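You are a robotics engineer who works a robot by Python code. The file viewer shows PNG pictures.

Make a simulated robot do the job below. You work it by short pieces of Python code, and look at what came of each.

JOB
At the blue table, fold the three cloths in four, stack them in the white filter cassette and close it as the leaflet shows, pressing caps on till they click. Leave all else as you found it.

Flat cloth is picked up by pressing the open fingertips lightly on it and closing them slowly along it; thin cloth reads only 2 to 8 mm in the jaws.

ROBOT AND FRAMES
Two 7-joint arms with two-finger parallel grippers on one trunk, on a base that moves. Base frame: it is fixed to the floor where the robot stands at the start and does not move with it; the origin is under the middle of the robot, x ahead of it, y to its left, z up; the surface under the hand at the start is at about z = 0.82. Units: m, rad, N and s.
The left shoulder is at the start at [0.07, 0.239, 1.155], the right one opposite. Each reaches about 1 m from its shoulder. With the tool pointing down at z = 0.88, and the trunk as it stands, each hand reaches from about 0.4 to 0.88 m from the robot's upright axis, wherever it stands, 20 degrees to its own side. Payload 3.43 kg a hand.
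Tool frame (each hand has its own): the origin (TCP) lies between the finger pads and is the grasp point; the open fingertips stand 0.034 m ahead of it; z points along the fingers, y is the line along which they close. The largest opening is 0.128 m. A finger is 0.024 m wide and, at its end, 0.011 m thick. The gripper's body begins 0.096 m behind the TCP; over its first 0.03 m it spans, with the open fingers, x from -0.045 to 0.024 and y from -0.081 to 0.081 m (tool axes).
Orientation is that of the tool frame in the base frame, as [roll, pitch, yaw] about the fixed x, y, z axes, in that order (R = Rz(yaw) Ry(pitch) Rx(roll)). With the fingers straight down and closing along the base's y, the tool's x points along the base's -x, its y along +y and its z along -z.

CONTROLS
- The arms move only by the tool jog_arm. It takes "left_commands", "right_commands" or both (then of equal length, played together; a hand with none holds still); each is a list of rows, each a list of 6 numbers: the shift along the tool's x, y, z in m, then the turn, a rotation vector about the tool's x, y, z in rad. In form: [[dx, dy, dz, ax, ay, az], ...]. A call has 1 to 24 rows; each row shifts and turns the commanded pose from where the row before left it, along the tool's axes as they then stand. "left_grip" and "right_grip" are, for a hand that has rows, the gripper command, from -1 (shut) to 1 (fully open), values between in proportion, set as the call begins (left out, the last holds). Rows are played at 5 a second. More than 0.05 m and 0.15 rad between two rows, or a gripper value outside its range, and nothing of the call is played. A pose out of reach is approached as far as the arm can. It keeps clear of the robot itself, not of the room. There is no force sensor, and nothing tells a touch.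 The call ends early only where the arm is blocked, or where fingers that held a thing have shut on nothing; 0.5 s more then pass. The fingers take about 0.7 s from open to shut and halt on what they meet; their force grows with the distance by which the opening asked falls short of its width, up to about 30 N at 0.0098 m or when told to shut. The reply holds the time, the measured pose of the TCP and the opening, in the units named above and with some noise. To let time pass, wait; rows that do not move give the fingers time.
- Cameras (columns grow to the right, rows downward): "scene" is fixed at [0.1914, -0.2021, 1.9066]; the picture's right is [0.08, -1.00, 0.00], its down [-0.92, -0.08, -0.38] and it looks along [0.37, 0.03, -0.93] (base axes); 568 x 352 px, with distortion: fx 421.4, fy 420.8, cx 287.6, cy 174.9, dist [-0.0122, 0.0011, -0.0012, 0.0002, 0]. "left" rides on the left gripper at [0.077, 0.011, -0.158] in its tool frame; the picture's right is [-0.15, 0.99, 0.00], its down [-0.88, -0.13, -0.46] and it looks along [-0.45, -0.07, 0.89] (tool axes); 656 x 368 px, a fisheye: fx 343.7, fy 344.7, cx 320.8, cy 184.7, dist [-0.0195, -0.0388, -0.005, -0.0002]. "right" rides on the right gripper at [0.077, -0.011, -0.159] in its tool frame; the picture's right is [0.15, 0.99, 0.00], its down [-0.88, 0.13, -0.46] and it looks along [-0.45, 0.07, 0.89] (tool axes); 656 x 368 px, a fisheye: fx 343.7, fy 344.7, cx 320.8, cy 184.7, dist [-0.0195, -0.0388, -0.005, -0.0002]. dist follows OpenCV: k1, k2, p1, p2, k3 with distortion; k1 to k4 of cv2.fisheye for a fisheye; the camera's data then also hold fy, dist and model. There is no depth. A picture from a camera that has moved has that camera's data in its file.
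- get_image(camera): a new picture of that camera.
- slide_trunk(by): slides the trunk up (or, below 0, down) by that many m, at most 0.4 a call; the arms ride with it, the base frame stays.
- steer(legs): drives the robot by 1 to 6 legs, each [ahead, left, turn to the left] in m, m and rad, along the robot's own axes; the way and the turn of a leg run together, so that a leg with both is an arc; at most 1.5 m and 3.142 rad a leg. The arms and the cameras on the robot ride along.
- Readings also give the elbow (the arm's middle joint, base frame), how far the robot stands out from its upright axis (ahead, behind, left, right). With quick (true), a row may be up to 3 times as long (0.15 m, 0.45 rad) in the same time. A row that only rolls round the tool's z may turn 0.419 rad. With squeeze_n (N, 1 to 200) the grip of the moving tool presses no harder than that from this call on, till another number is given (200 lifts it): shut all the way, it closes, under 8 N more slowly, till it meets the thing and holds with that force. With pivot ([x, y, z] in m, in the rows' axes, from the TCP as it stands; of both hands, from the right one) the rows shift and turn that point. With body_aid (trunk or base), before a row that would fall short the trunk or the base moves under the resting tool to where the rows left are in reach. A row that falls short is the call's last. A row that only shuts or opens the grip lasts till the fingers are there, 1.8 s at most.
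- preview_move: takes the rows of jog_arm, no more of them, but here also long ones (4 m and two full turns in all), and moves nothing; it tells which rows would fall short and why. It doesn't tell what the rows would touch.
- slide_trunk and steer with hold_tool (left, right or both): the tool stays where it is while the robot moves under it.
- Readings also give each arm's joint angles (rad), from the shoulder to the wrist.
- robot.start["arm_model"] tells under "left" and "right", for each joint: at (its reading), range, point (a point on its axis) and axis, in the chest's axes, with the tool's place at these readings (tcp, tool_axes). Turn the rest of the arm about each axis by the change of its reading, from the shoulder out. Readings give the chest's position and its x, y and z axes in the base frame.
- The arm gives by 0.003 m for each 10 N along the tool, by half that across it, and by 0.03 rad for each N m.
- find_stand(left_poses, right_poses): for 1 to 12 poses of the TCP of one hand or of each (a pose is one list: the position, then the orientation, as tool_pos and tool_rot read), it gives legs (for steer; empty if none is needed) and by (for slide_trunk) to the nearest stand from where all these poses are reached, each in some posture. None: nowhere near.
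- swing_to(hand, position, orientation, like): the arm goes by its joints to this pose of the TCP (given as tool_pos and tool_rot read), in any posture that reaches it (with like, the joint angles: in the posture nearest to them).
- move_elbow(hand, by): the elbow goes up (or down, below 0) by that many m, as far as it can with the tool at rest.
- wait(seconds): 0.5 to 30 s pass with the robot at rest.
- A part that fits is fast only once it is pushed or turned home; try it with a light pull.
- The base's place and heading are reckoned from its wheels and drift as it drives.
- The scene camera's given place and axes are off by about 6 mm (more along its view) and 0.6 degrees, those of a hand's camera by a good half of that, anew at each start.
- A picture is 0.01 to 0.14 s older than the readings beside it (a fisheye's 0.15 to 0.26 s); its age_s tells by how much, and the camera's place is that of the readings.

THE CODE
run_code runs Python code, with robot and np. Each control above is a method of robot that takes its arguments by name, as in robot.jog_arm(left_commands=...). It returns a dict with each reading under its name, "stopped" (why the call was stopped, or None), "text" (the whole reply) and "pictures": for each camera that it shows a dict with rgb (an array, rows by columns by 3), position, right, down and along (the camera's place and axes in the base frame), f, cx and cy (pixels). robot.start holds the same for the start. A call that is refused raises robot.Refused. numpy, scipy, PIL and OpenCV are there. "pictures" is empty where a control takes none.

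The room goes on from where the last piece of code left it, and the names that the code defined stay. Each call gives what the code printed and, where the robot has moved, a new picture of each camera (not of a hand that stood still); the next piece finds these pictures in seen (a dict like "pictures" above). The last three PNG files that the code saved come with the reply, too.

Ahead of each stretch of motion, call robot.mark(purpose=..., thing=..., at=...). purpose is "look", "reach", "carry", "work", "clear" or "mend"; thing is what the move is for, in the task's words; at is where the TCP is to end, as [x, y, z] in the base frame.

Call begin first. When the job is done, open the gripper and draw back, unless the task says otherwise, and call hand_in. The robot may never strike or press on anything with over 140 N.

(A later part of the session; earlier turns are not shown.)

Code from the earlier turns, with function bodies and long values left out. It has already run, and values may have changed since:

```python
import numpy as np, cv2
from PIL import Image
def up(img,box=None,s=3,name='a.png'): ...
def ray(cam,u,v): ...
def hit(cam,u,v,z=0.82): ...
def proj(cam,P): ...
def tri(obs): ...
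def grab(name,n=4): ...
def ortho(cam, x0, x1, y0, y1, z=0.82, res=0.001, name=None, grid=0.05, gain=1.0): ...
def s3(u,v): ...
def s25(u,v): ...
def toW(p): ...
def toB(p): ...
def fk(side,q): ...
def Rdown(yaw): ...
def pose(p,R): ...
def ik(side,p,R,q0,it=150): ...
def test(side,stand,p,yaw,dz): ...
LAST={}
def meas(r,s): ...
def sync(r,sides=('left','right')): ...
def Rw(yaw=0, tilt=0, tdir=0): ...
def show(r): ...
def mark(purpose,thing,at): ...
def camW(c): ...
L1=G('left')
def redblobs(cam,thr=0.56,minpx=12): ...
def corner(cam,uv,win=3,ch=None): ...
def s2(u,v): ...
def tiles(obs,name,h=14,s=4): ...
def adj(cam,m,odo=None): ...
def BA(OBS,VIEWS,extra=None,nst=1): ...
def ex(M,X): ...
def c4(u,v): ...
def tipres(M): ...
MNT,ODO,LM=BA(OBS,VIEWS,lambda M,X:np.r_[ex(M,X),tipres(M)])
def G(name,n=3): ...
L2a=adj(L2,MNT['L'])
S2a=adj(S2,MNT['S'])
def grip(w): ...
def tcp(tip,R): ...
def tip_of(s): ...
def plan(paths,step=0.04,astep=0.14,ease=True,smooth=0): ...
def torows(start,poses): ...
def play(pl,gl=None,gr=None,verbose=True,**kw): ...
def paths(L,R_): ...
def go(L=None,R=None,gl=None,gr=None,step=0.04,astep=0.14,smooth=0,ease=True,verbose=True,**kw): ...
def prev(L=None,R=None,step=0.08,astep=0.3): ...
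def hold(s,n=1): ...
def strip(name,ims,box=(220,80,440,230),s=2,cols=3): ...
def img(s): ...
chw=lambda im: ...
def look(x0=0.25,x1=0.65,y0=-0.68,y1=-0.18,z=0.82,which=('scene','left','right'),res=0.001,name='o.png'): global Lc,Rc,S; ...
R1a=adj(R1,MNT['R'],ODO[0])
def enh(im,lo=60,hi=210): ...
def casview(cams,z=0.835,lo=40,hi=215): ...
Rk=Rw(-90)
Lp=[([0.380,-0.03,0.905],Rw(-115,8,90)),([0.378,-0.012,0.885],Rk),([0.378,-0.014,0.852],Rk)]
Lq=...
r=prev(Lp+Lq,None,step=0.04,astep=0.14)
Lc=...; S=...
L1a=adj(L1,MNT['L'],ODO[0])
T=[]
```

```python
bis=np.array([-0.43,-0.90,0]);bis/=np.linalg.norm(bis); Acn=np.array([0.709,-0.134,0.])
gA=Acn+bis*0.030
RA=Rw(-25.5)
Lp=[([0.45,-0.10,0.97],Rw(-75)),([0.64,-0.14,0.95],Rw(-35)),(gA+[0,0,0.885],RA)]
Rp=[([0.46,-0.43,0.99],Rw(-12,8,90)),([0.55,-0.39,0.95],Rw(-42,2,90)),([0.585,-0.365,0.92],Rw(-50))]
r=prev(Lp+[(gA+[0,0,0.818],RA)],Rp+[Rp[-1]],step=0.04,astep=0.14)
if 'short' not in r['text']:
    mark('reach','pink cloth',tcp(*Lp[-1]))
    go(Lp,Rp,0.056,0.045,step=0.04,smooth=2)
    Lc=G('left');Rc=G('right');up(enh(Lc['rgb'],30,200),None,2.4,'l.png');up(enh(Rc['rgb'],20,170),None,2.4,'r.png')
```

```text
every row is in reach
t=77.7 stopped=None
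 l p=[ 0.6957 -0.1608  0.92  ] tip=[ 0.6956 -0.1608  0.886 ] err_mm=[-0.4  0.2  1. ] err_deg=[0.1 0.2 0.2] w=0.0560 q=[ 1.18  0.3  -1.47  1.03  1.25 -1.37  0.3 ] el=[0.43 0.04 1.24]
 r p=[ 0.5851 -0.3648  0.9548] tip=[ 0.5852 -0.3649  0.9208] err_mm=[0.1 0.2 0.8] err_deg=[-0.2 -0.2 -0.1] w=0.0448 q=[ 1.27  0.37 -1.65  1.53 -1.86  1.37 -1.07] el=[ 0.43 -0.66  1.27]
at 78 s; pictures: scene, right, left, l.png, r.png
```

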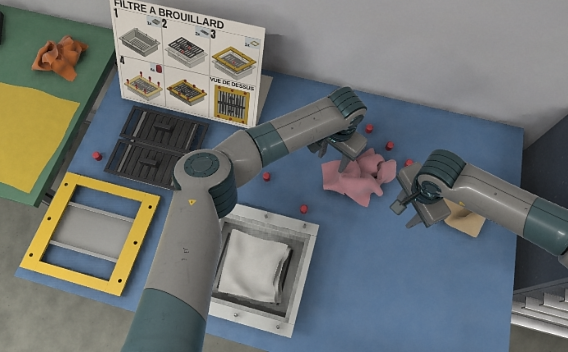

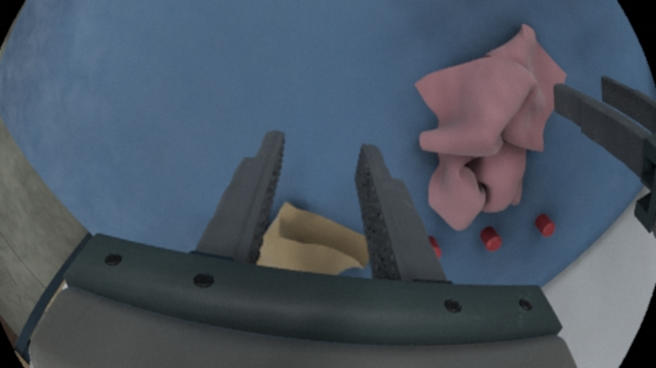

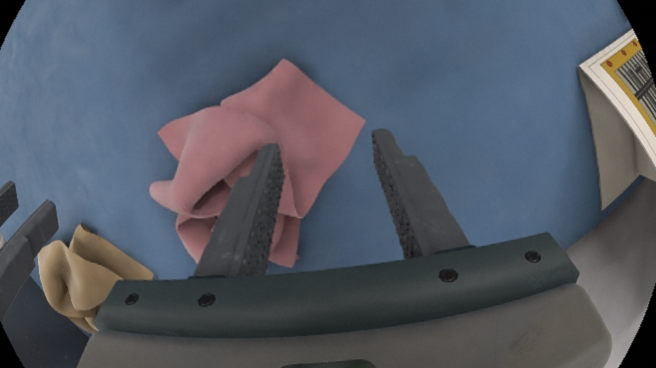

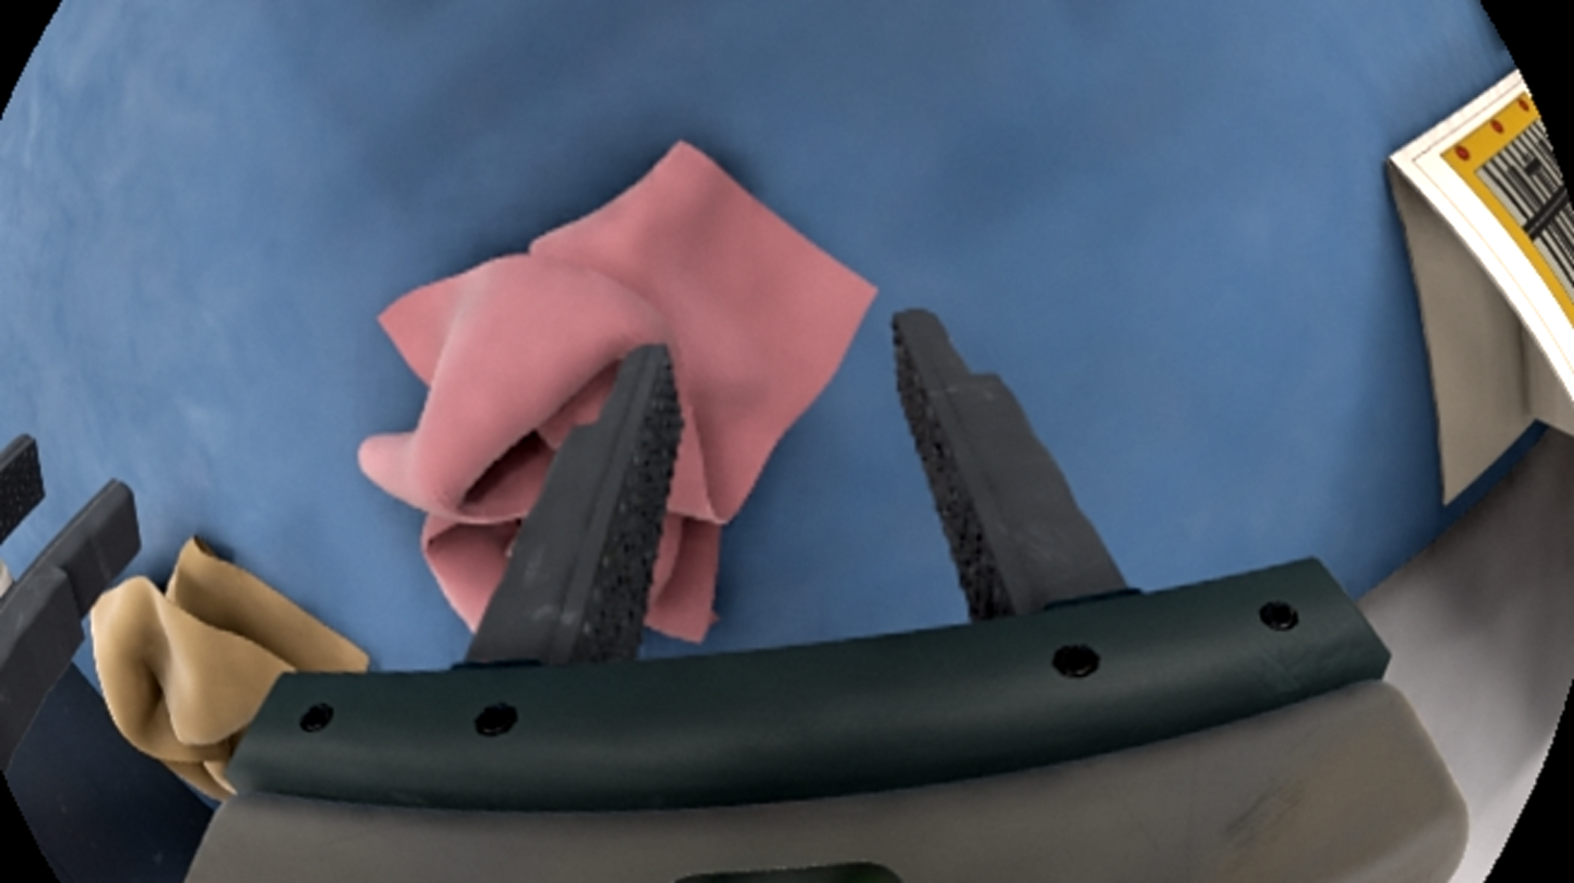

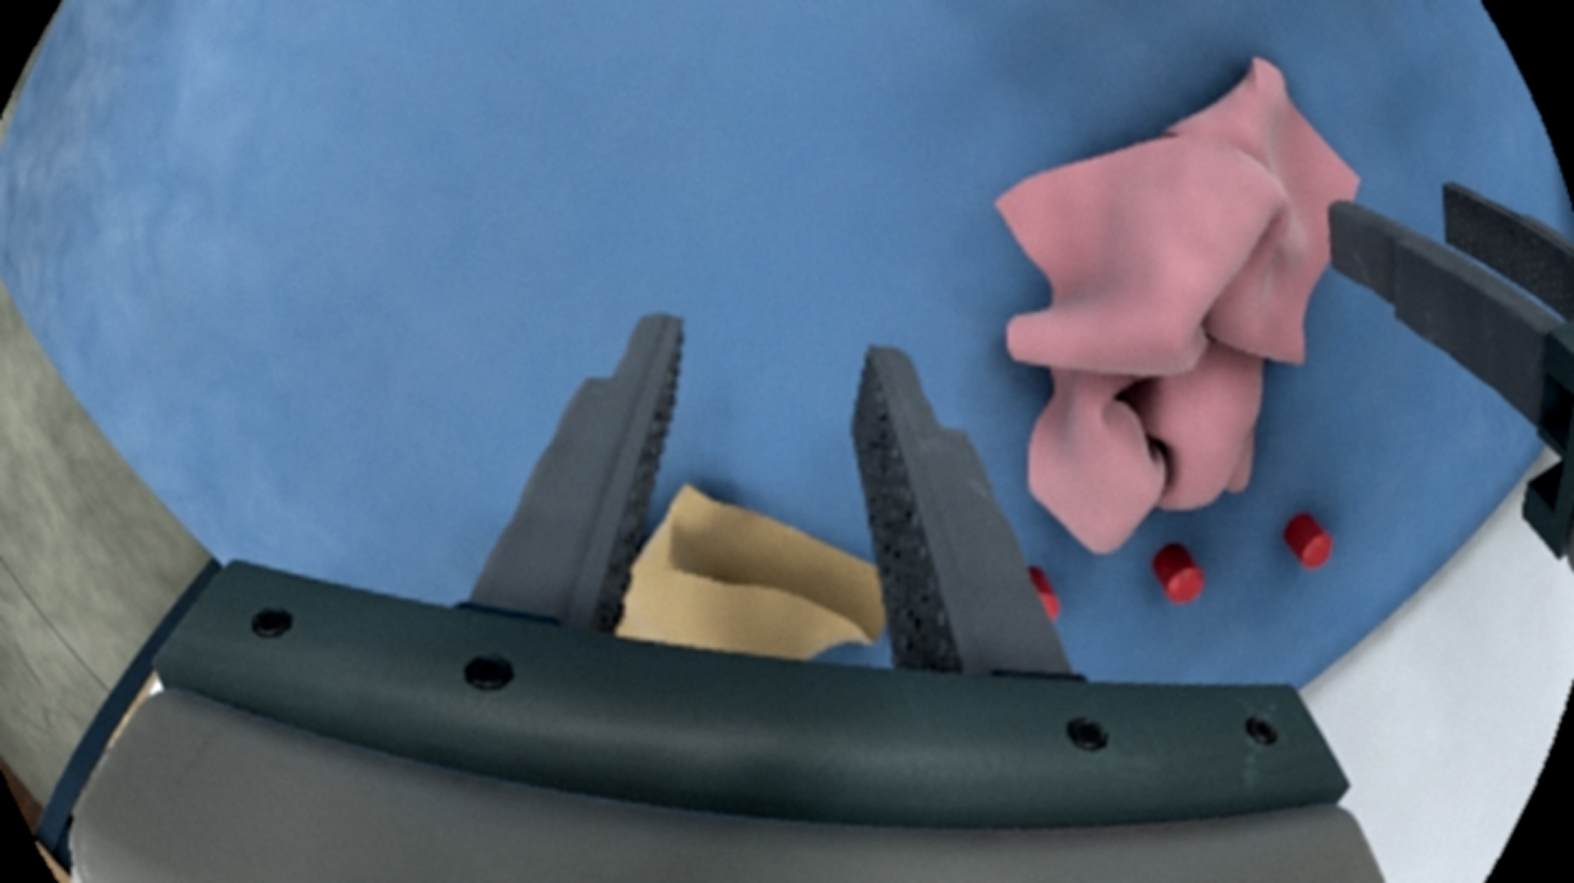

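```python
def sx(u,v,s,box=(0,0)): return (u+.5)/s-.5+box[0],(v+.5)/s-.5+box[1]
Apt=tri([(Lc,*sx(878,290,2.4)),(Rc,*sx(1361,180,2.4))]);Bpt=tri([(Lc,*sx(378,319,2.4)),(Rc,*sx(995,203,2.4))]);print(Apt,Bpt)
Acn=np.r_[Apt[0][:2],0]; gA=Acn+bis*0.028
def pinch(side,p,R,inward,w0,zs=0.8178,shift=0.016,n=2,sq=15):
    p=np.array([p[0],p[1],zs]); inward=np.asarray(inward,float)
    def g(path,w,**k): return go(path if side=='left' else None,path if side=='right' else None,w if side=='left' else None,w if side=='right' else None,**k)
    g([(p+[0,0,0.014],R),(p,R)],w0,step=[0.025,0.008])
    ims=[img(side)]
    for i in range(1,n+2):
        g([(p+inward*shift*i/(n+1),R)],w0*(1-i/(n+1)),squeeze_n=sq,verbose=(i==n+1)); ims.append(img(side))
    return ims
mark('reach','pink cloth',[gA[0],gA[1],0.852])
ims=pinch('left',gA,RA,bis,0.054,shift=0.012)
mark('carry','pink cloth',[0.68,-0.10,0.93])
go([(tip_of('left')+[0,0.005,0.03],RA),([0.675,-0.105,0.895],RA)],None,step=0.02,smooth=1)
Lc=G('left');Rc=G('right');strip('t.png',ims,box=(200,40,460,240),cols=4,s=1.5);up(enh(Lc['rgb'],30,200),None,2,'l.png');up(enh(Rc['rgb'],20,170),None,2,'r.png')
```

```text
(array([ 0.71273564, -0.13361077,  0.81656478]), [0.0, 0.0]) (array([ 0.61973796, -0.28629144,  0.81596682]), [0.0003, 0.0003])
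t=79.5 stopped=None
 l p=[ 0.7007 -0.1578  0.8567] tip=[ 0.7006 -0.1581  0.8227] err_mm=[-0.   1.   4.9] err_deg=[-0.5  0.1 -0. ] w=0.0528 q=[ 1.12  0.22 -1.49  0.82  1.26 -1.25  0.18] el=[0.42 0.01 1.21]
 r p=[ 0.5848 -0.3648  0.9548] tip=[ 0.5849 -0.3649  0.9208] err_mm=[-0.2  0.2  0.8] err_deg=[-0.2 -0.2 -0.1] w=0.0448 q=[ 1.26  0.36 -1.65  1.52 -1.86  1.37 -1.07] el=[ 0.43 -0.66  1.27]
t=82.0 stopped=None
 l p=[ 0.6962 -0.1696  0.857 ] tip=[ 0.6961 -0.1696  0.823 ] err_mm=[0.7 0.1 5.2] err_deg=[0.  0.2 0.1] w=0.0021 q=[ 1.11  0.21 -1.5   0.83  1.25 -1.25  0.21] el=[0.42 0.   1.21]
 r p=[ 0.5846 -0.3651  0.9554] tip=[ 0.5847 -0.3652  0.9214] err_mm=[-0.4 -0.1  1.4] err_deg=[-0.2 -0.2 -0.1] w=0.0448 q=[ 1.26  0.36 -1.65  1.52 -1.86  1.37 -1.07] el=[ 0.43 -0.66  1.27]
t=83.8 stopped=None
 l p=[ 0.6741 -0.104   0.9296] tip=[ 0.674  -0.104   0.8956] err_mm=[-0.9  1.   0.6] err_deg=[0.  0.1 0.2] w=0.0021 q=[ 1.18  0.45 -1.48  1.2   1.27 -1.37  0.33] el=[0.41 0.1  1.25]
 r p=[ 0.5853 -0.3645  0.955 ] tip=[ 0.5853 -0.3646  0.921 ] err_mm=[0.3 0.5 1. ] err_deg=[-0.2 -0.1 -0.1] w=0.0448 q=[ 1.26  0.37 -1.65  1.52 -1.86  1.37 -1.07] el=[ 0.43 -0.66  1.27]
at 84 s; pictures: scene, left, t.png, l.png, r.png
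```

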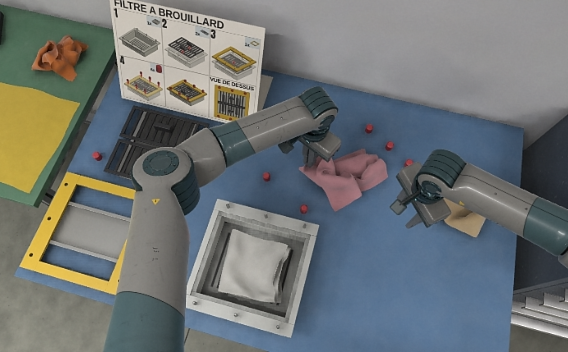

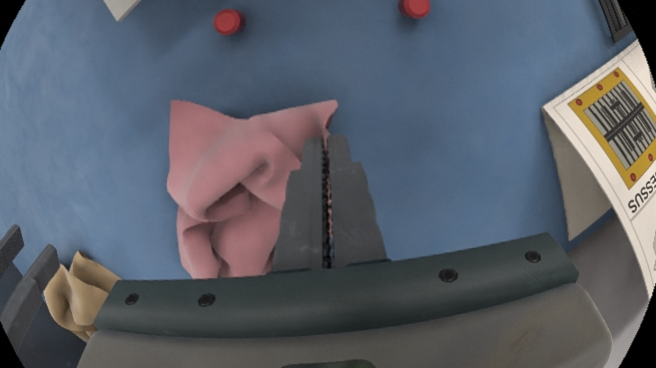

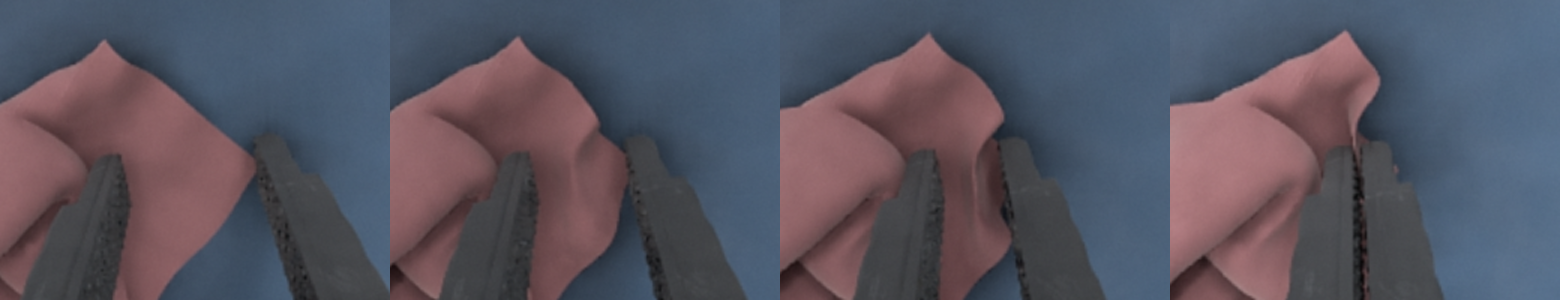

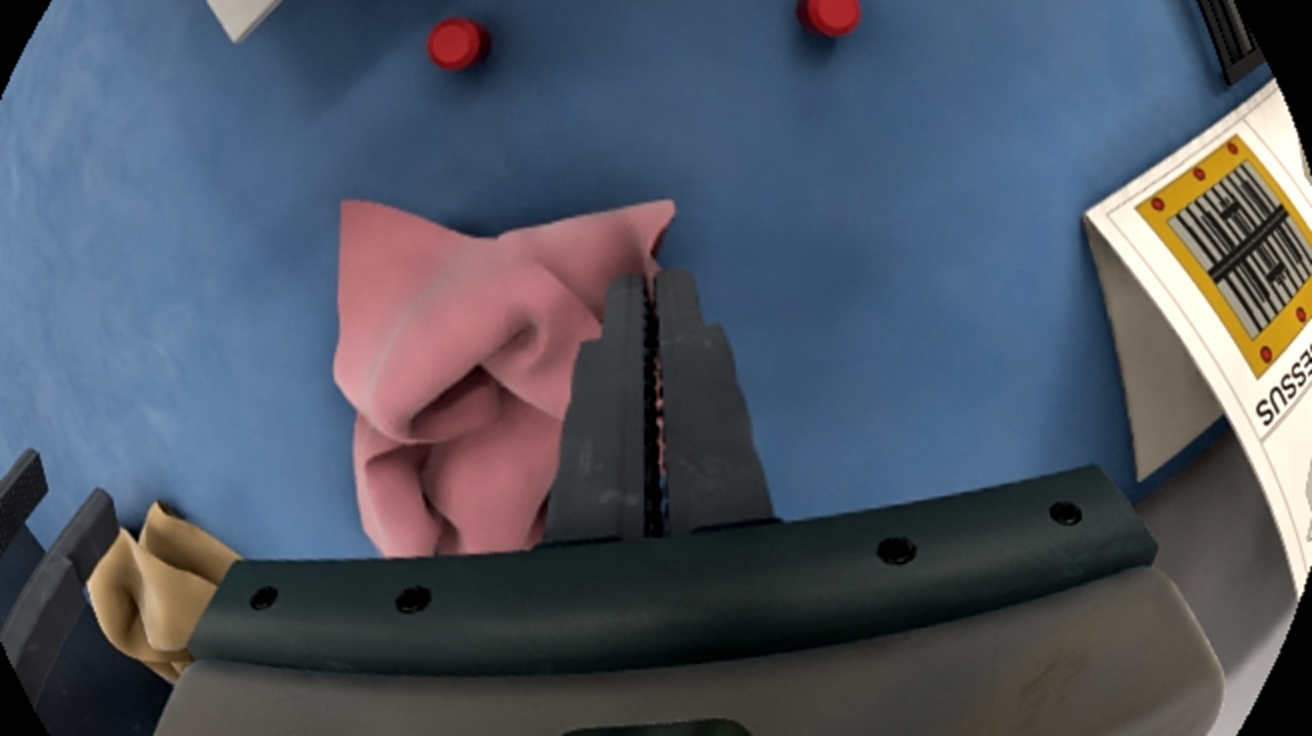

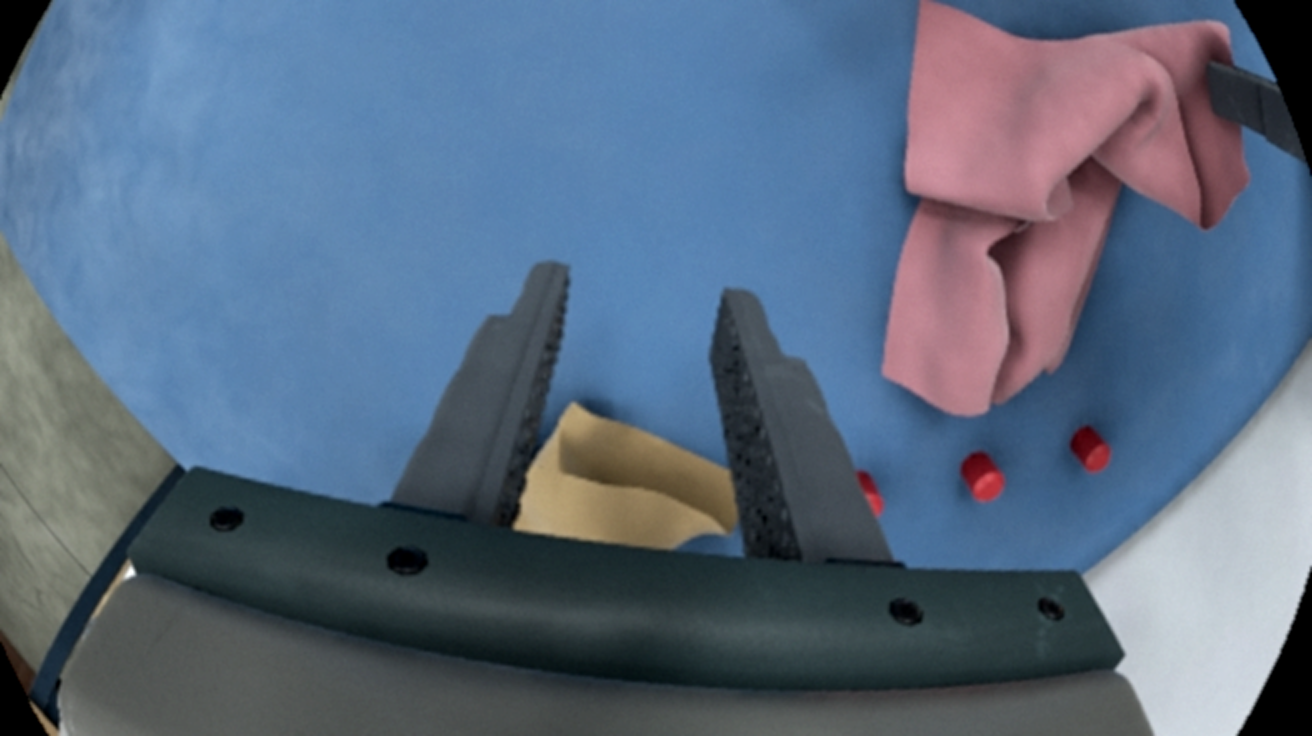

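```python
ARCH=[]
def G(name,n=3):
    raw=camW(grab(name,n)); ARCH.append((name,raw,LAST['r']['clock'])); return adj(raw,MNT[name[0].upper()])
S=G('scene',6);Lc=G('left');Rc=G('right')
T=[]
for c in (S,Lc,Rc):
    c=dict(c); g=c['rgb'].astype(float); c['rgb']=np.clip((g-30)*1.5,0,255).astype(np.uint8)
    ortho(c,0.54,0.82,-0.36,-0.06,z=0.82,res=0.00056,name='o.png',grid=0.05);T.append(np.array(Image.open('o.png')))
Image.fromarray(np.hstack(T)).save('o.png')
print(tri([(Lc,*s2(342,199)),(S,*corner(S,(336,210),2,chw))]),hit(Lc,*s2(342,199),0.82))
```

```text
(array([ 0.58361371, -0.2014766 ,  0.81993903]), [0.0004, 0.0004]) [ 0.58386721 -0.20171774  0.82      ]
at 84 s; pictures: o.png
```

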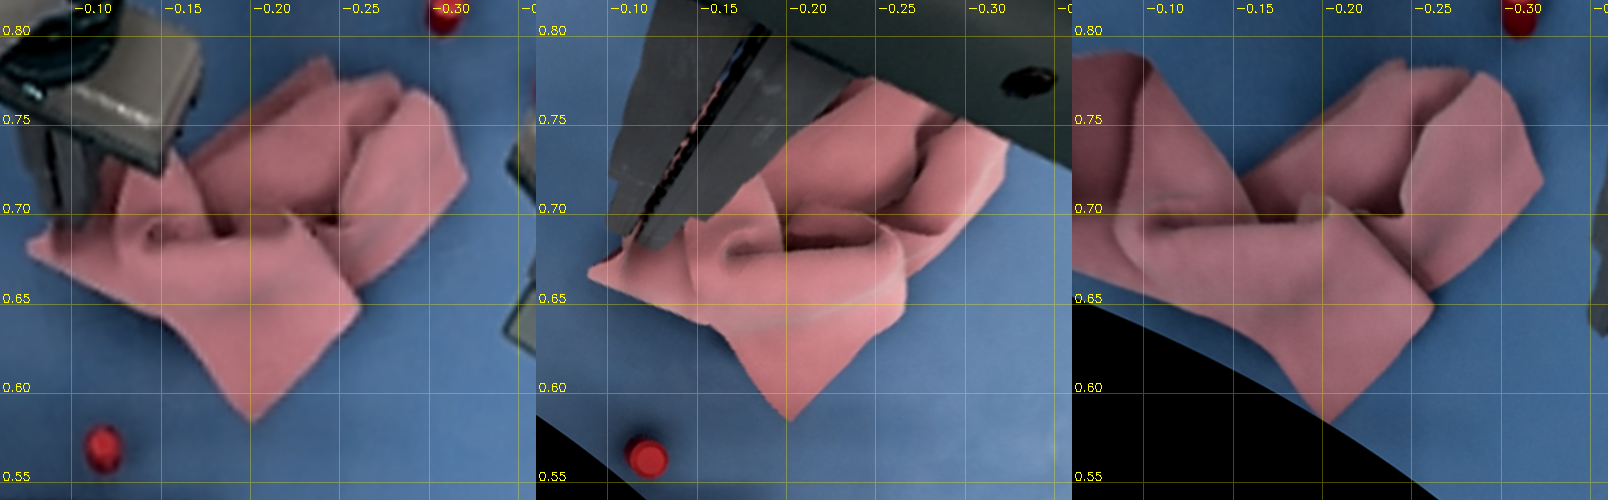

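```python
RB=Rw(-80); bB=np.array([np.sin(np.radians(80)),np.cos(np.radians(80)),0]); Bcn=np.array([0.584,-0.2016,0])
gB=Bcn+bB*0.024+[0,-0.005,0]
Lp=[([0.675,-0.105,0.897],Rw(-20,22,-90)),([0.675,-0.105,0.90],Rw(-15,40,-90))]
Rp=[([0.595,-0.28,0.905],Rw(-66)),(gB+[0,0,0.86],RB)]
r=prev(Lp+[Lp[-1]],Rp+[(gB+[0,0,0.818],RB)],step=0.04,astep=0.14)
if 'short' not in r['text']:
    mark('reach','pink cloth',[gB[0],gB[1],0.852])
    go(Lp,Rp,None,0.05,step=0.035,astep=0.12,smooth=1)
    Rc=G('right');Lc=G('left');up(enh(Rc['rgb'],20,170),None,2,'r.png')
    print(proj(Rc,Bcn+[0,0,0.82])*2)
```

```text
every row is in reach
t=86.9 stopped=None
 l p=[ 0.6744 -0.0821  0.9269] tip=[ 0.6745 -0.1039  0.9008] err_mm=[-0.6  1.   0.9] err_deg=[ 0.1 -0.1  0. ] w=0.0021 q=[ 0.94  0.58 -1.1   1.02  1.78 -1.2  -0.1 ] el=[0.35 0.16 1.19]
 r p=[ 0.6081 -0.2006  0.8945] tip=[ 0.6081 -0.2007  0.8605] err_mm=[0.4 1.9 0.5] err_deg=[-0.3 -0.1  0.1] w=0.0497 q=[ 1.16 -0.06 -1.63  0.99 -1.91  1.33 -0.64] el=[ 0.43 -0.48  1.23]
[577.69760676 249.24452874]
at 87 s; pictures: scene, right, left, r.png
```

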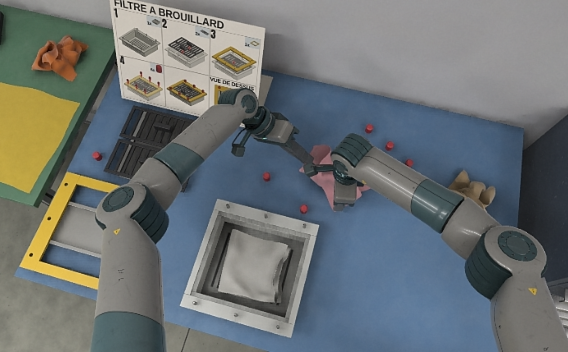

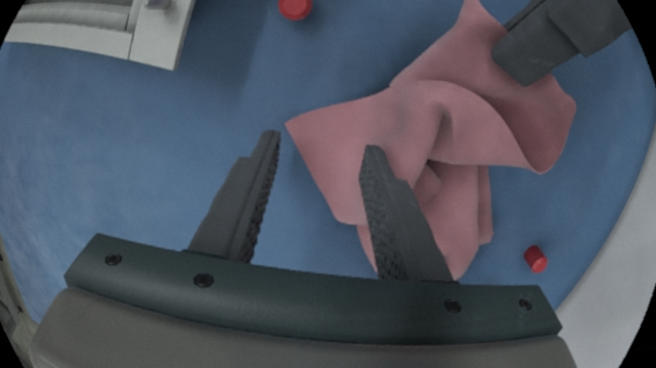

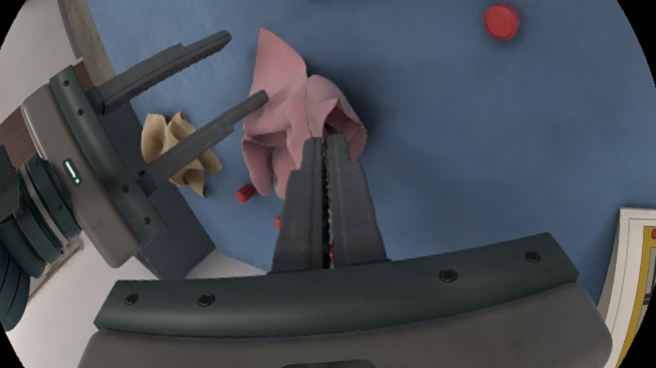

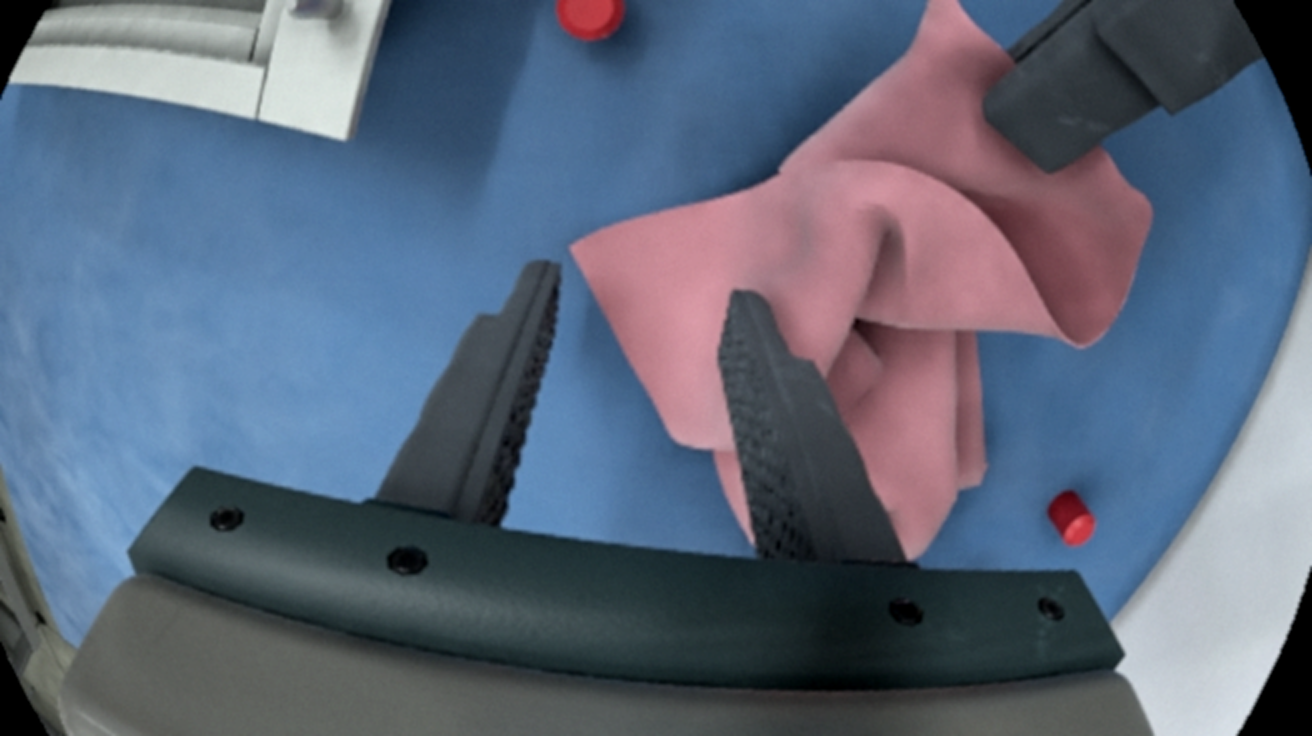

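```python
ims=pinch('right',gB+[-0.001,0,0],RB,bB,0.05,zs=0.8172,shift=0.010,n=1)
strip('t.png',ims,box=(200,40,460,240),cols=3,s=2)
```

```text
t=88.3 stopped=None
 l p=[ 0.6734 -0.0827  0.927 ] tip=[ 0.6734 -0.1045  0.9009] err_mm=[-1.6  0.4  1. ] err_deg=[ 0.1 -0.1  0. ] w=0.0021 q=[ 0.94  0.58 -1.1   1.02  1.78 -1.2  -0.1 ] el=[0.35 0.16 1.19]
 r p=[ 0.6079 -0.2009  0.8553] tip=[ 0.6082 -0.2011  0.8213] err_mm=[1.3 1.5 4.1] err_deg=[-0.3 -0.4  0.1] w=0.0493 q=[ 1.11 -0.1  -1.65  0.88 -1.93  1.26 -0.69] el=[ 0.42 -0.46  1.21]
t=91.1 stopped=None
 l p=[ 0.6737 -0.0828  0.927 ] tip=[ 0.6738 -0.1046  0.9009] err_mm=[-1.3  0.4  1. ] err_deg=[ 0.1 -0.1  0. ] w=0.0021 q=[ 0.94  0.58 -1.1   1.02  1.78 -1.19 -0.1 ] el=[0.35 0.16 1.19]
 r p=[ 0.6184 -0.1983  0.8555] tip=[ 0.6187 -0.1983  0.8215] err_mm=[2.  2.4 4.3] err_deg=[-0.  -0.5  0.2] w=0.0018 q=[ 1.11 -0.12 -1.64  0.82 -1.92  1.25 -0.74] el=[ 0.42 -0.45  1.21]
at 91 s; pictures: scene, right, t.png
```

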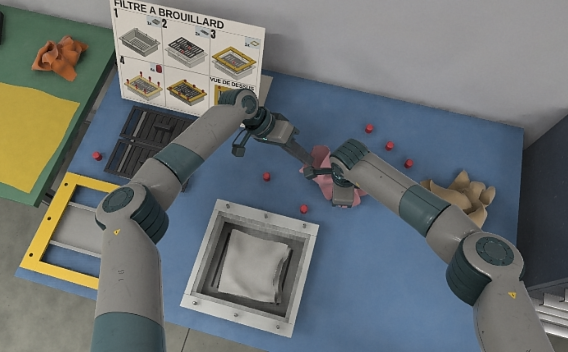

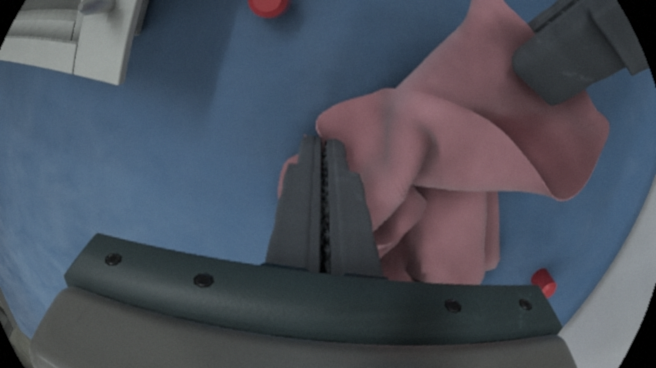

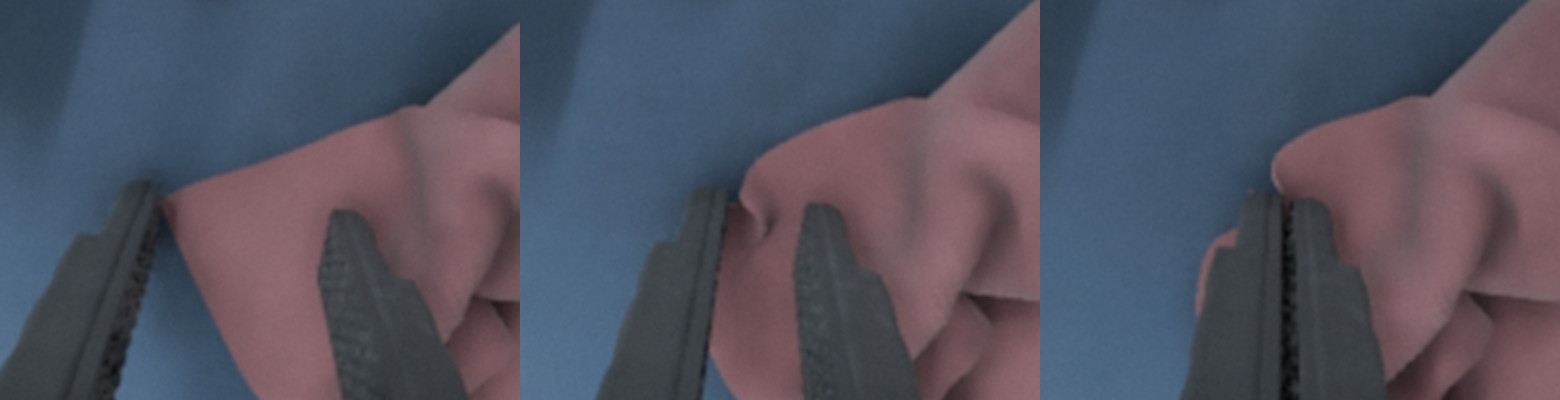

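```python
Lp=[([0.672,-0.11,0.95],Rw(-8,34,-90)),([0.655,-0.125,1.03],Rw(5,24,-90)),([0.635,-0.14,1.12],Rw(15,18,-90)),([0.60,-0.16,1.20],Rw(20,15,-90))]
Rp=[([0.622,-0.235,0.90],Rw(-68,6,90)),([0.63,-0.29,1.01],Rw(-48,12,90)),([0.625,-0.335,1.12],Rw(-32,15,90)),([0.60,-0.38,1.20],Rw(-25,15,90))]
r=prev(Lp,Rp,step=0.04,astep=0.14)
if 'short' not in r['text']:
    mark('carry','pink cloth',tcp(*Lp[-1]))
    go(Lp,Rp,step=0.028,astep=0.12,smooth=1)
    Rc=G('right');Lc=G('left');up(enh(Rc['rgb'],20,170),None,2,'r.png');up(enh(Lc['rgb'],30,200),None,2,'l.png')
```

```text
every row is in reach
t=95.8 stopped=None
 l p=[ 0.5988 -0.1513  1.234 ] tip=[ 0.5987 -0.1601  1.2011] err_mm=[-1.2 -0.1  1.2] err_deg=[ 0.1  0.1 -0. ] w=0.0021 q=[ 1.48  0.64 -1.25  1.7   1.66 -1.62  1.42] el=[0.4  0.17 1.37]
 r p=[ 0.5996 -0.3879  1.2341] tip=[ 0.5996 -0.3791  1.2012] err_mm=[-0.4  0.9  1.3] err_deg=[-0.1 -0.1 -0.3] w=0.0018 q=[ 1.55  0.55 -1.34  1.68 -1.46  1.55 -1.57] el=[ 0.42 -0.73  1.39]
at 97 s; pictures: scene, right, left, r.png, l.png
```

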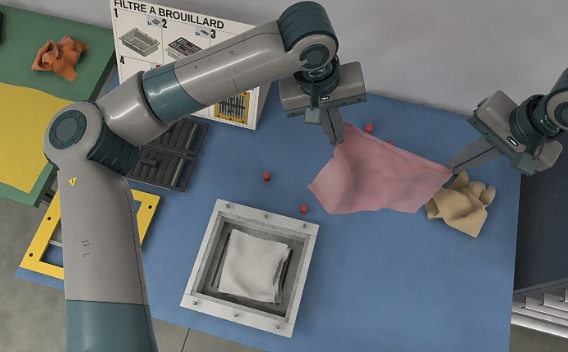

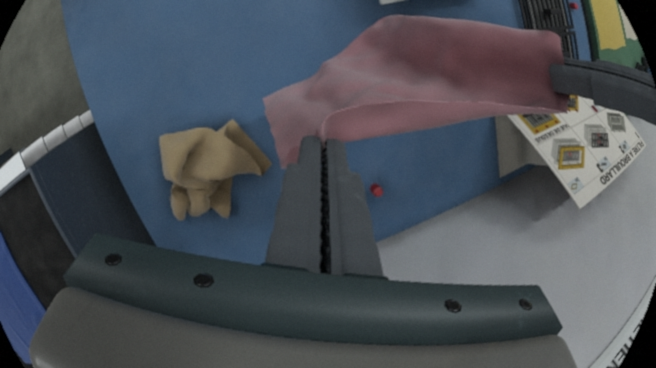

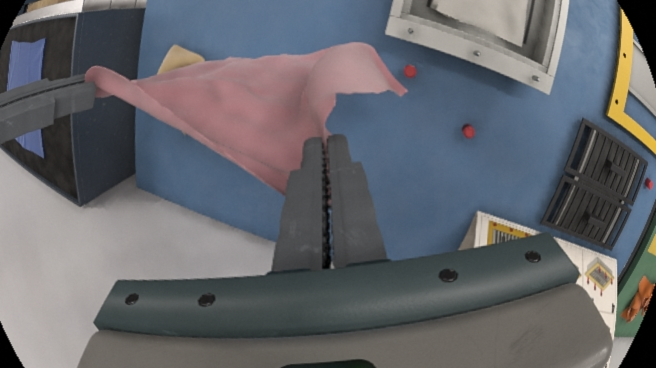

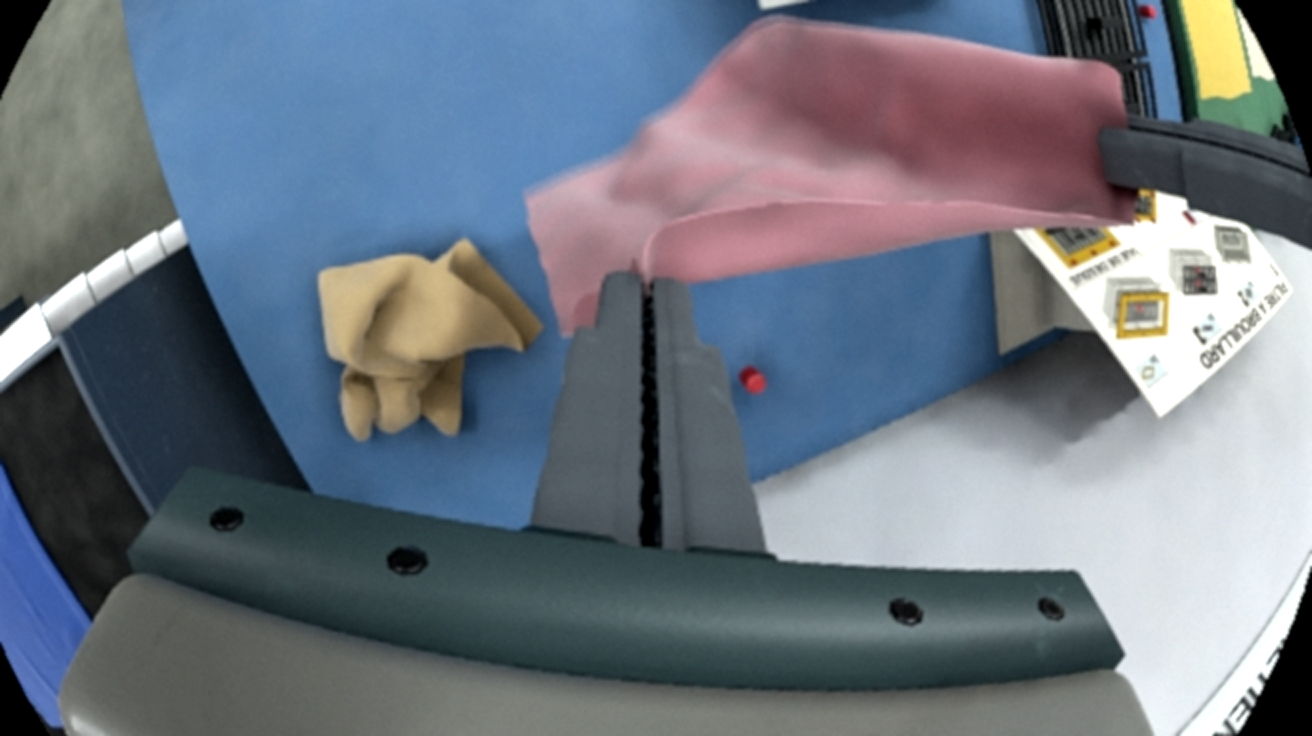

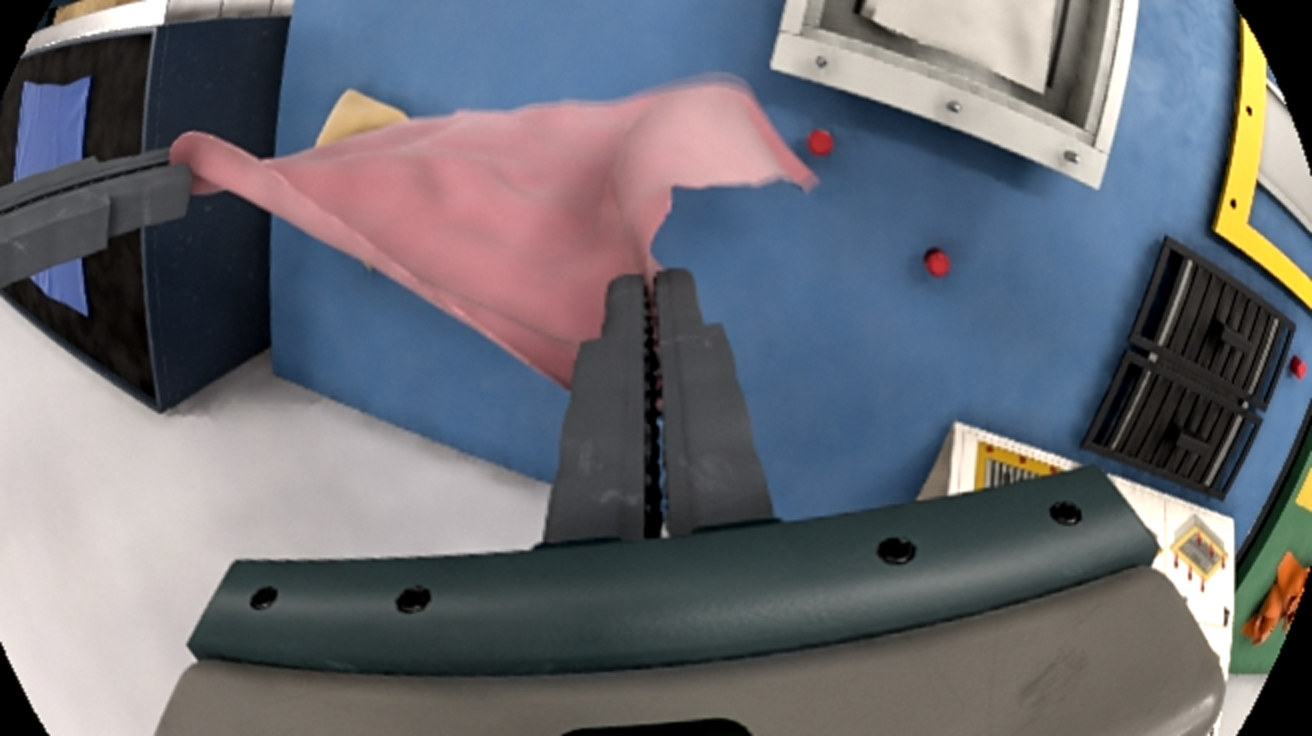

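```python
Lp=[([0.575,-0.24,1.195],Rw(-10,12,-90)),([0.565,-0.312,1.17],Rw(-35,10,-90))]
Rp=[([0.575,-0.478,1.195],Rw(-30,12,90)),([0.565,-0.566,1.17],Rw(-35,10,90))]
r=prev(Lp,Rp,step=0.04,astep=0.14)
if 'short' not in r['text']:
    mark('carry','pink cloth',tcp(*Lp[-1]))
    go(Lp,Rp,step=0.025,astep=0.12,smooth=1)
    S=G('scene');Rc=G('right',1);Lc=G('left',1);up(enh(Rc['rgb'],20,170),None,2,'r.png');up(enh(Lc['rgb'],30,200),None,2,'l.png');up(S['rgb'],(330,120,568,300),6,'s.png')
```

```text
every row is in reach
t=101.8 stopped=None
 l p=[ 0.5629 -0.3098  1.2045] tip=[ 0.563  -0.3158  1.171 ] err_mm=[-2.1 -3.7  1. ] err_deg=[-0.2 -0.2 -0.2] w=0.0021 q=[ 1.49  0.32 -1.34  1.7   1.55 -1.61  0.75] el=[0.46 0.05 1.37]
 r p=[ 0.5636 -0.5728  1.2045] tip=[ 0.5637 -0.5665  1.1711] err_mm=[-1.4 -0.9  1. ] err_deg=[ 0.6 -0.1 -0.1] w=0.0018 q=[ 1.49  0.91 -1.33  1.82 -1.47  1.6  -1.62] el=[ 0.33 -0.85  1.38]
at 103 s; pictures: scene, right, left, r.png, l.png, s.png
```

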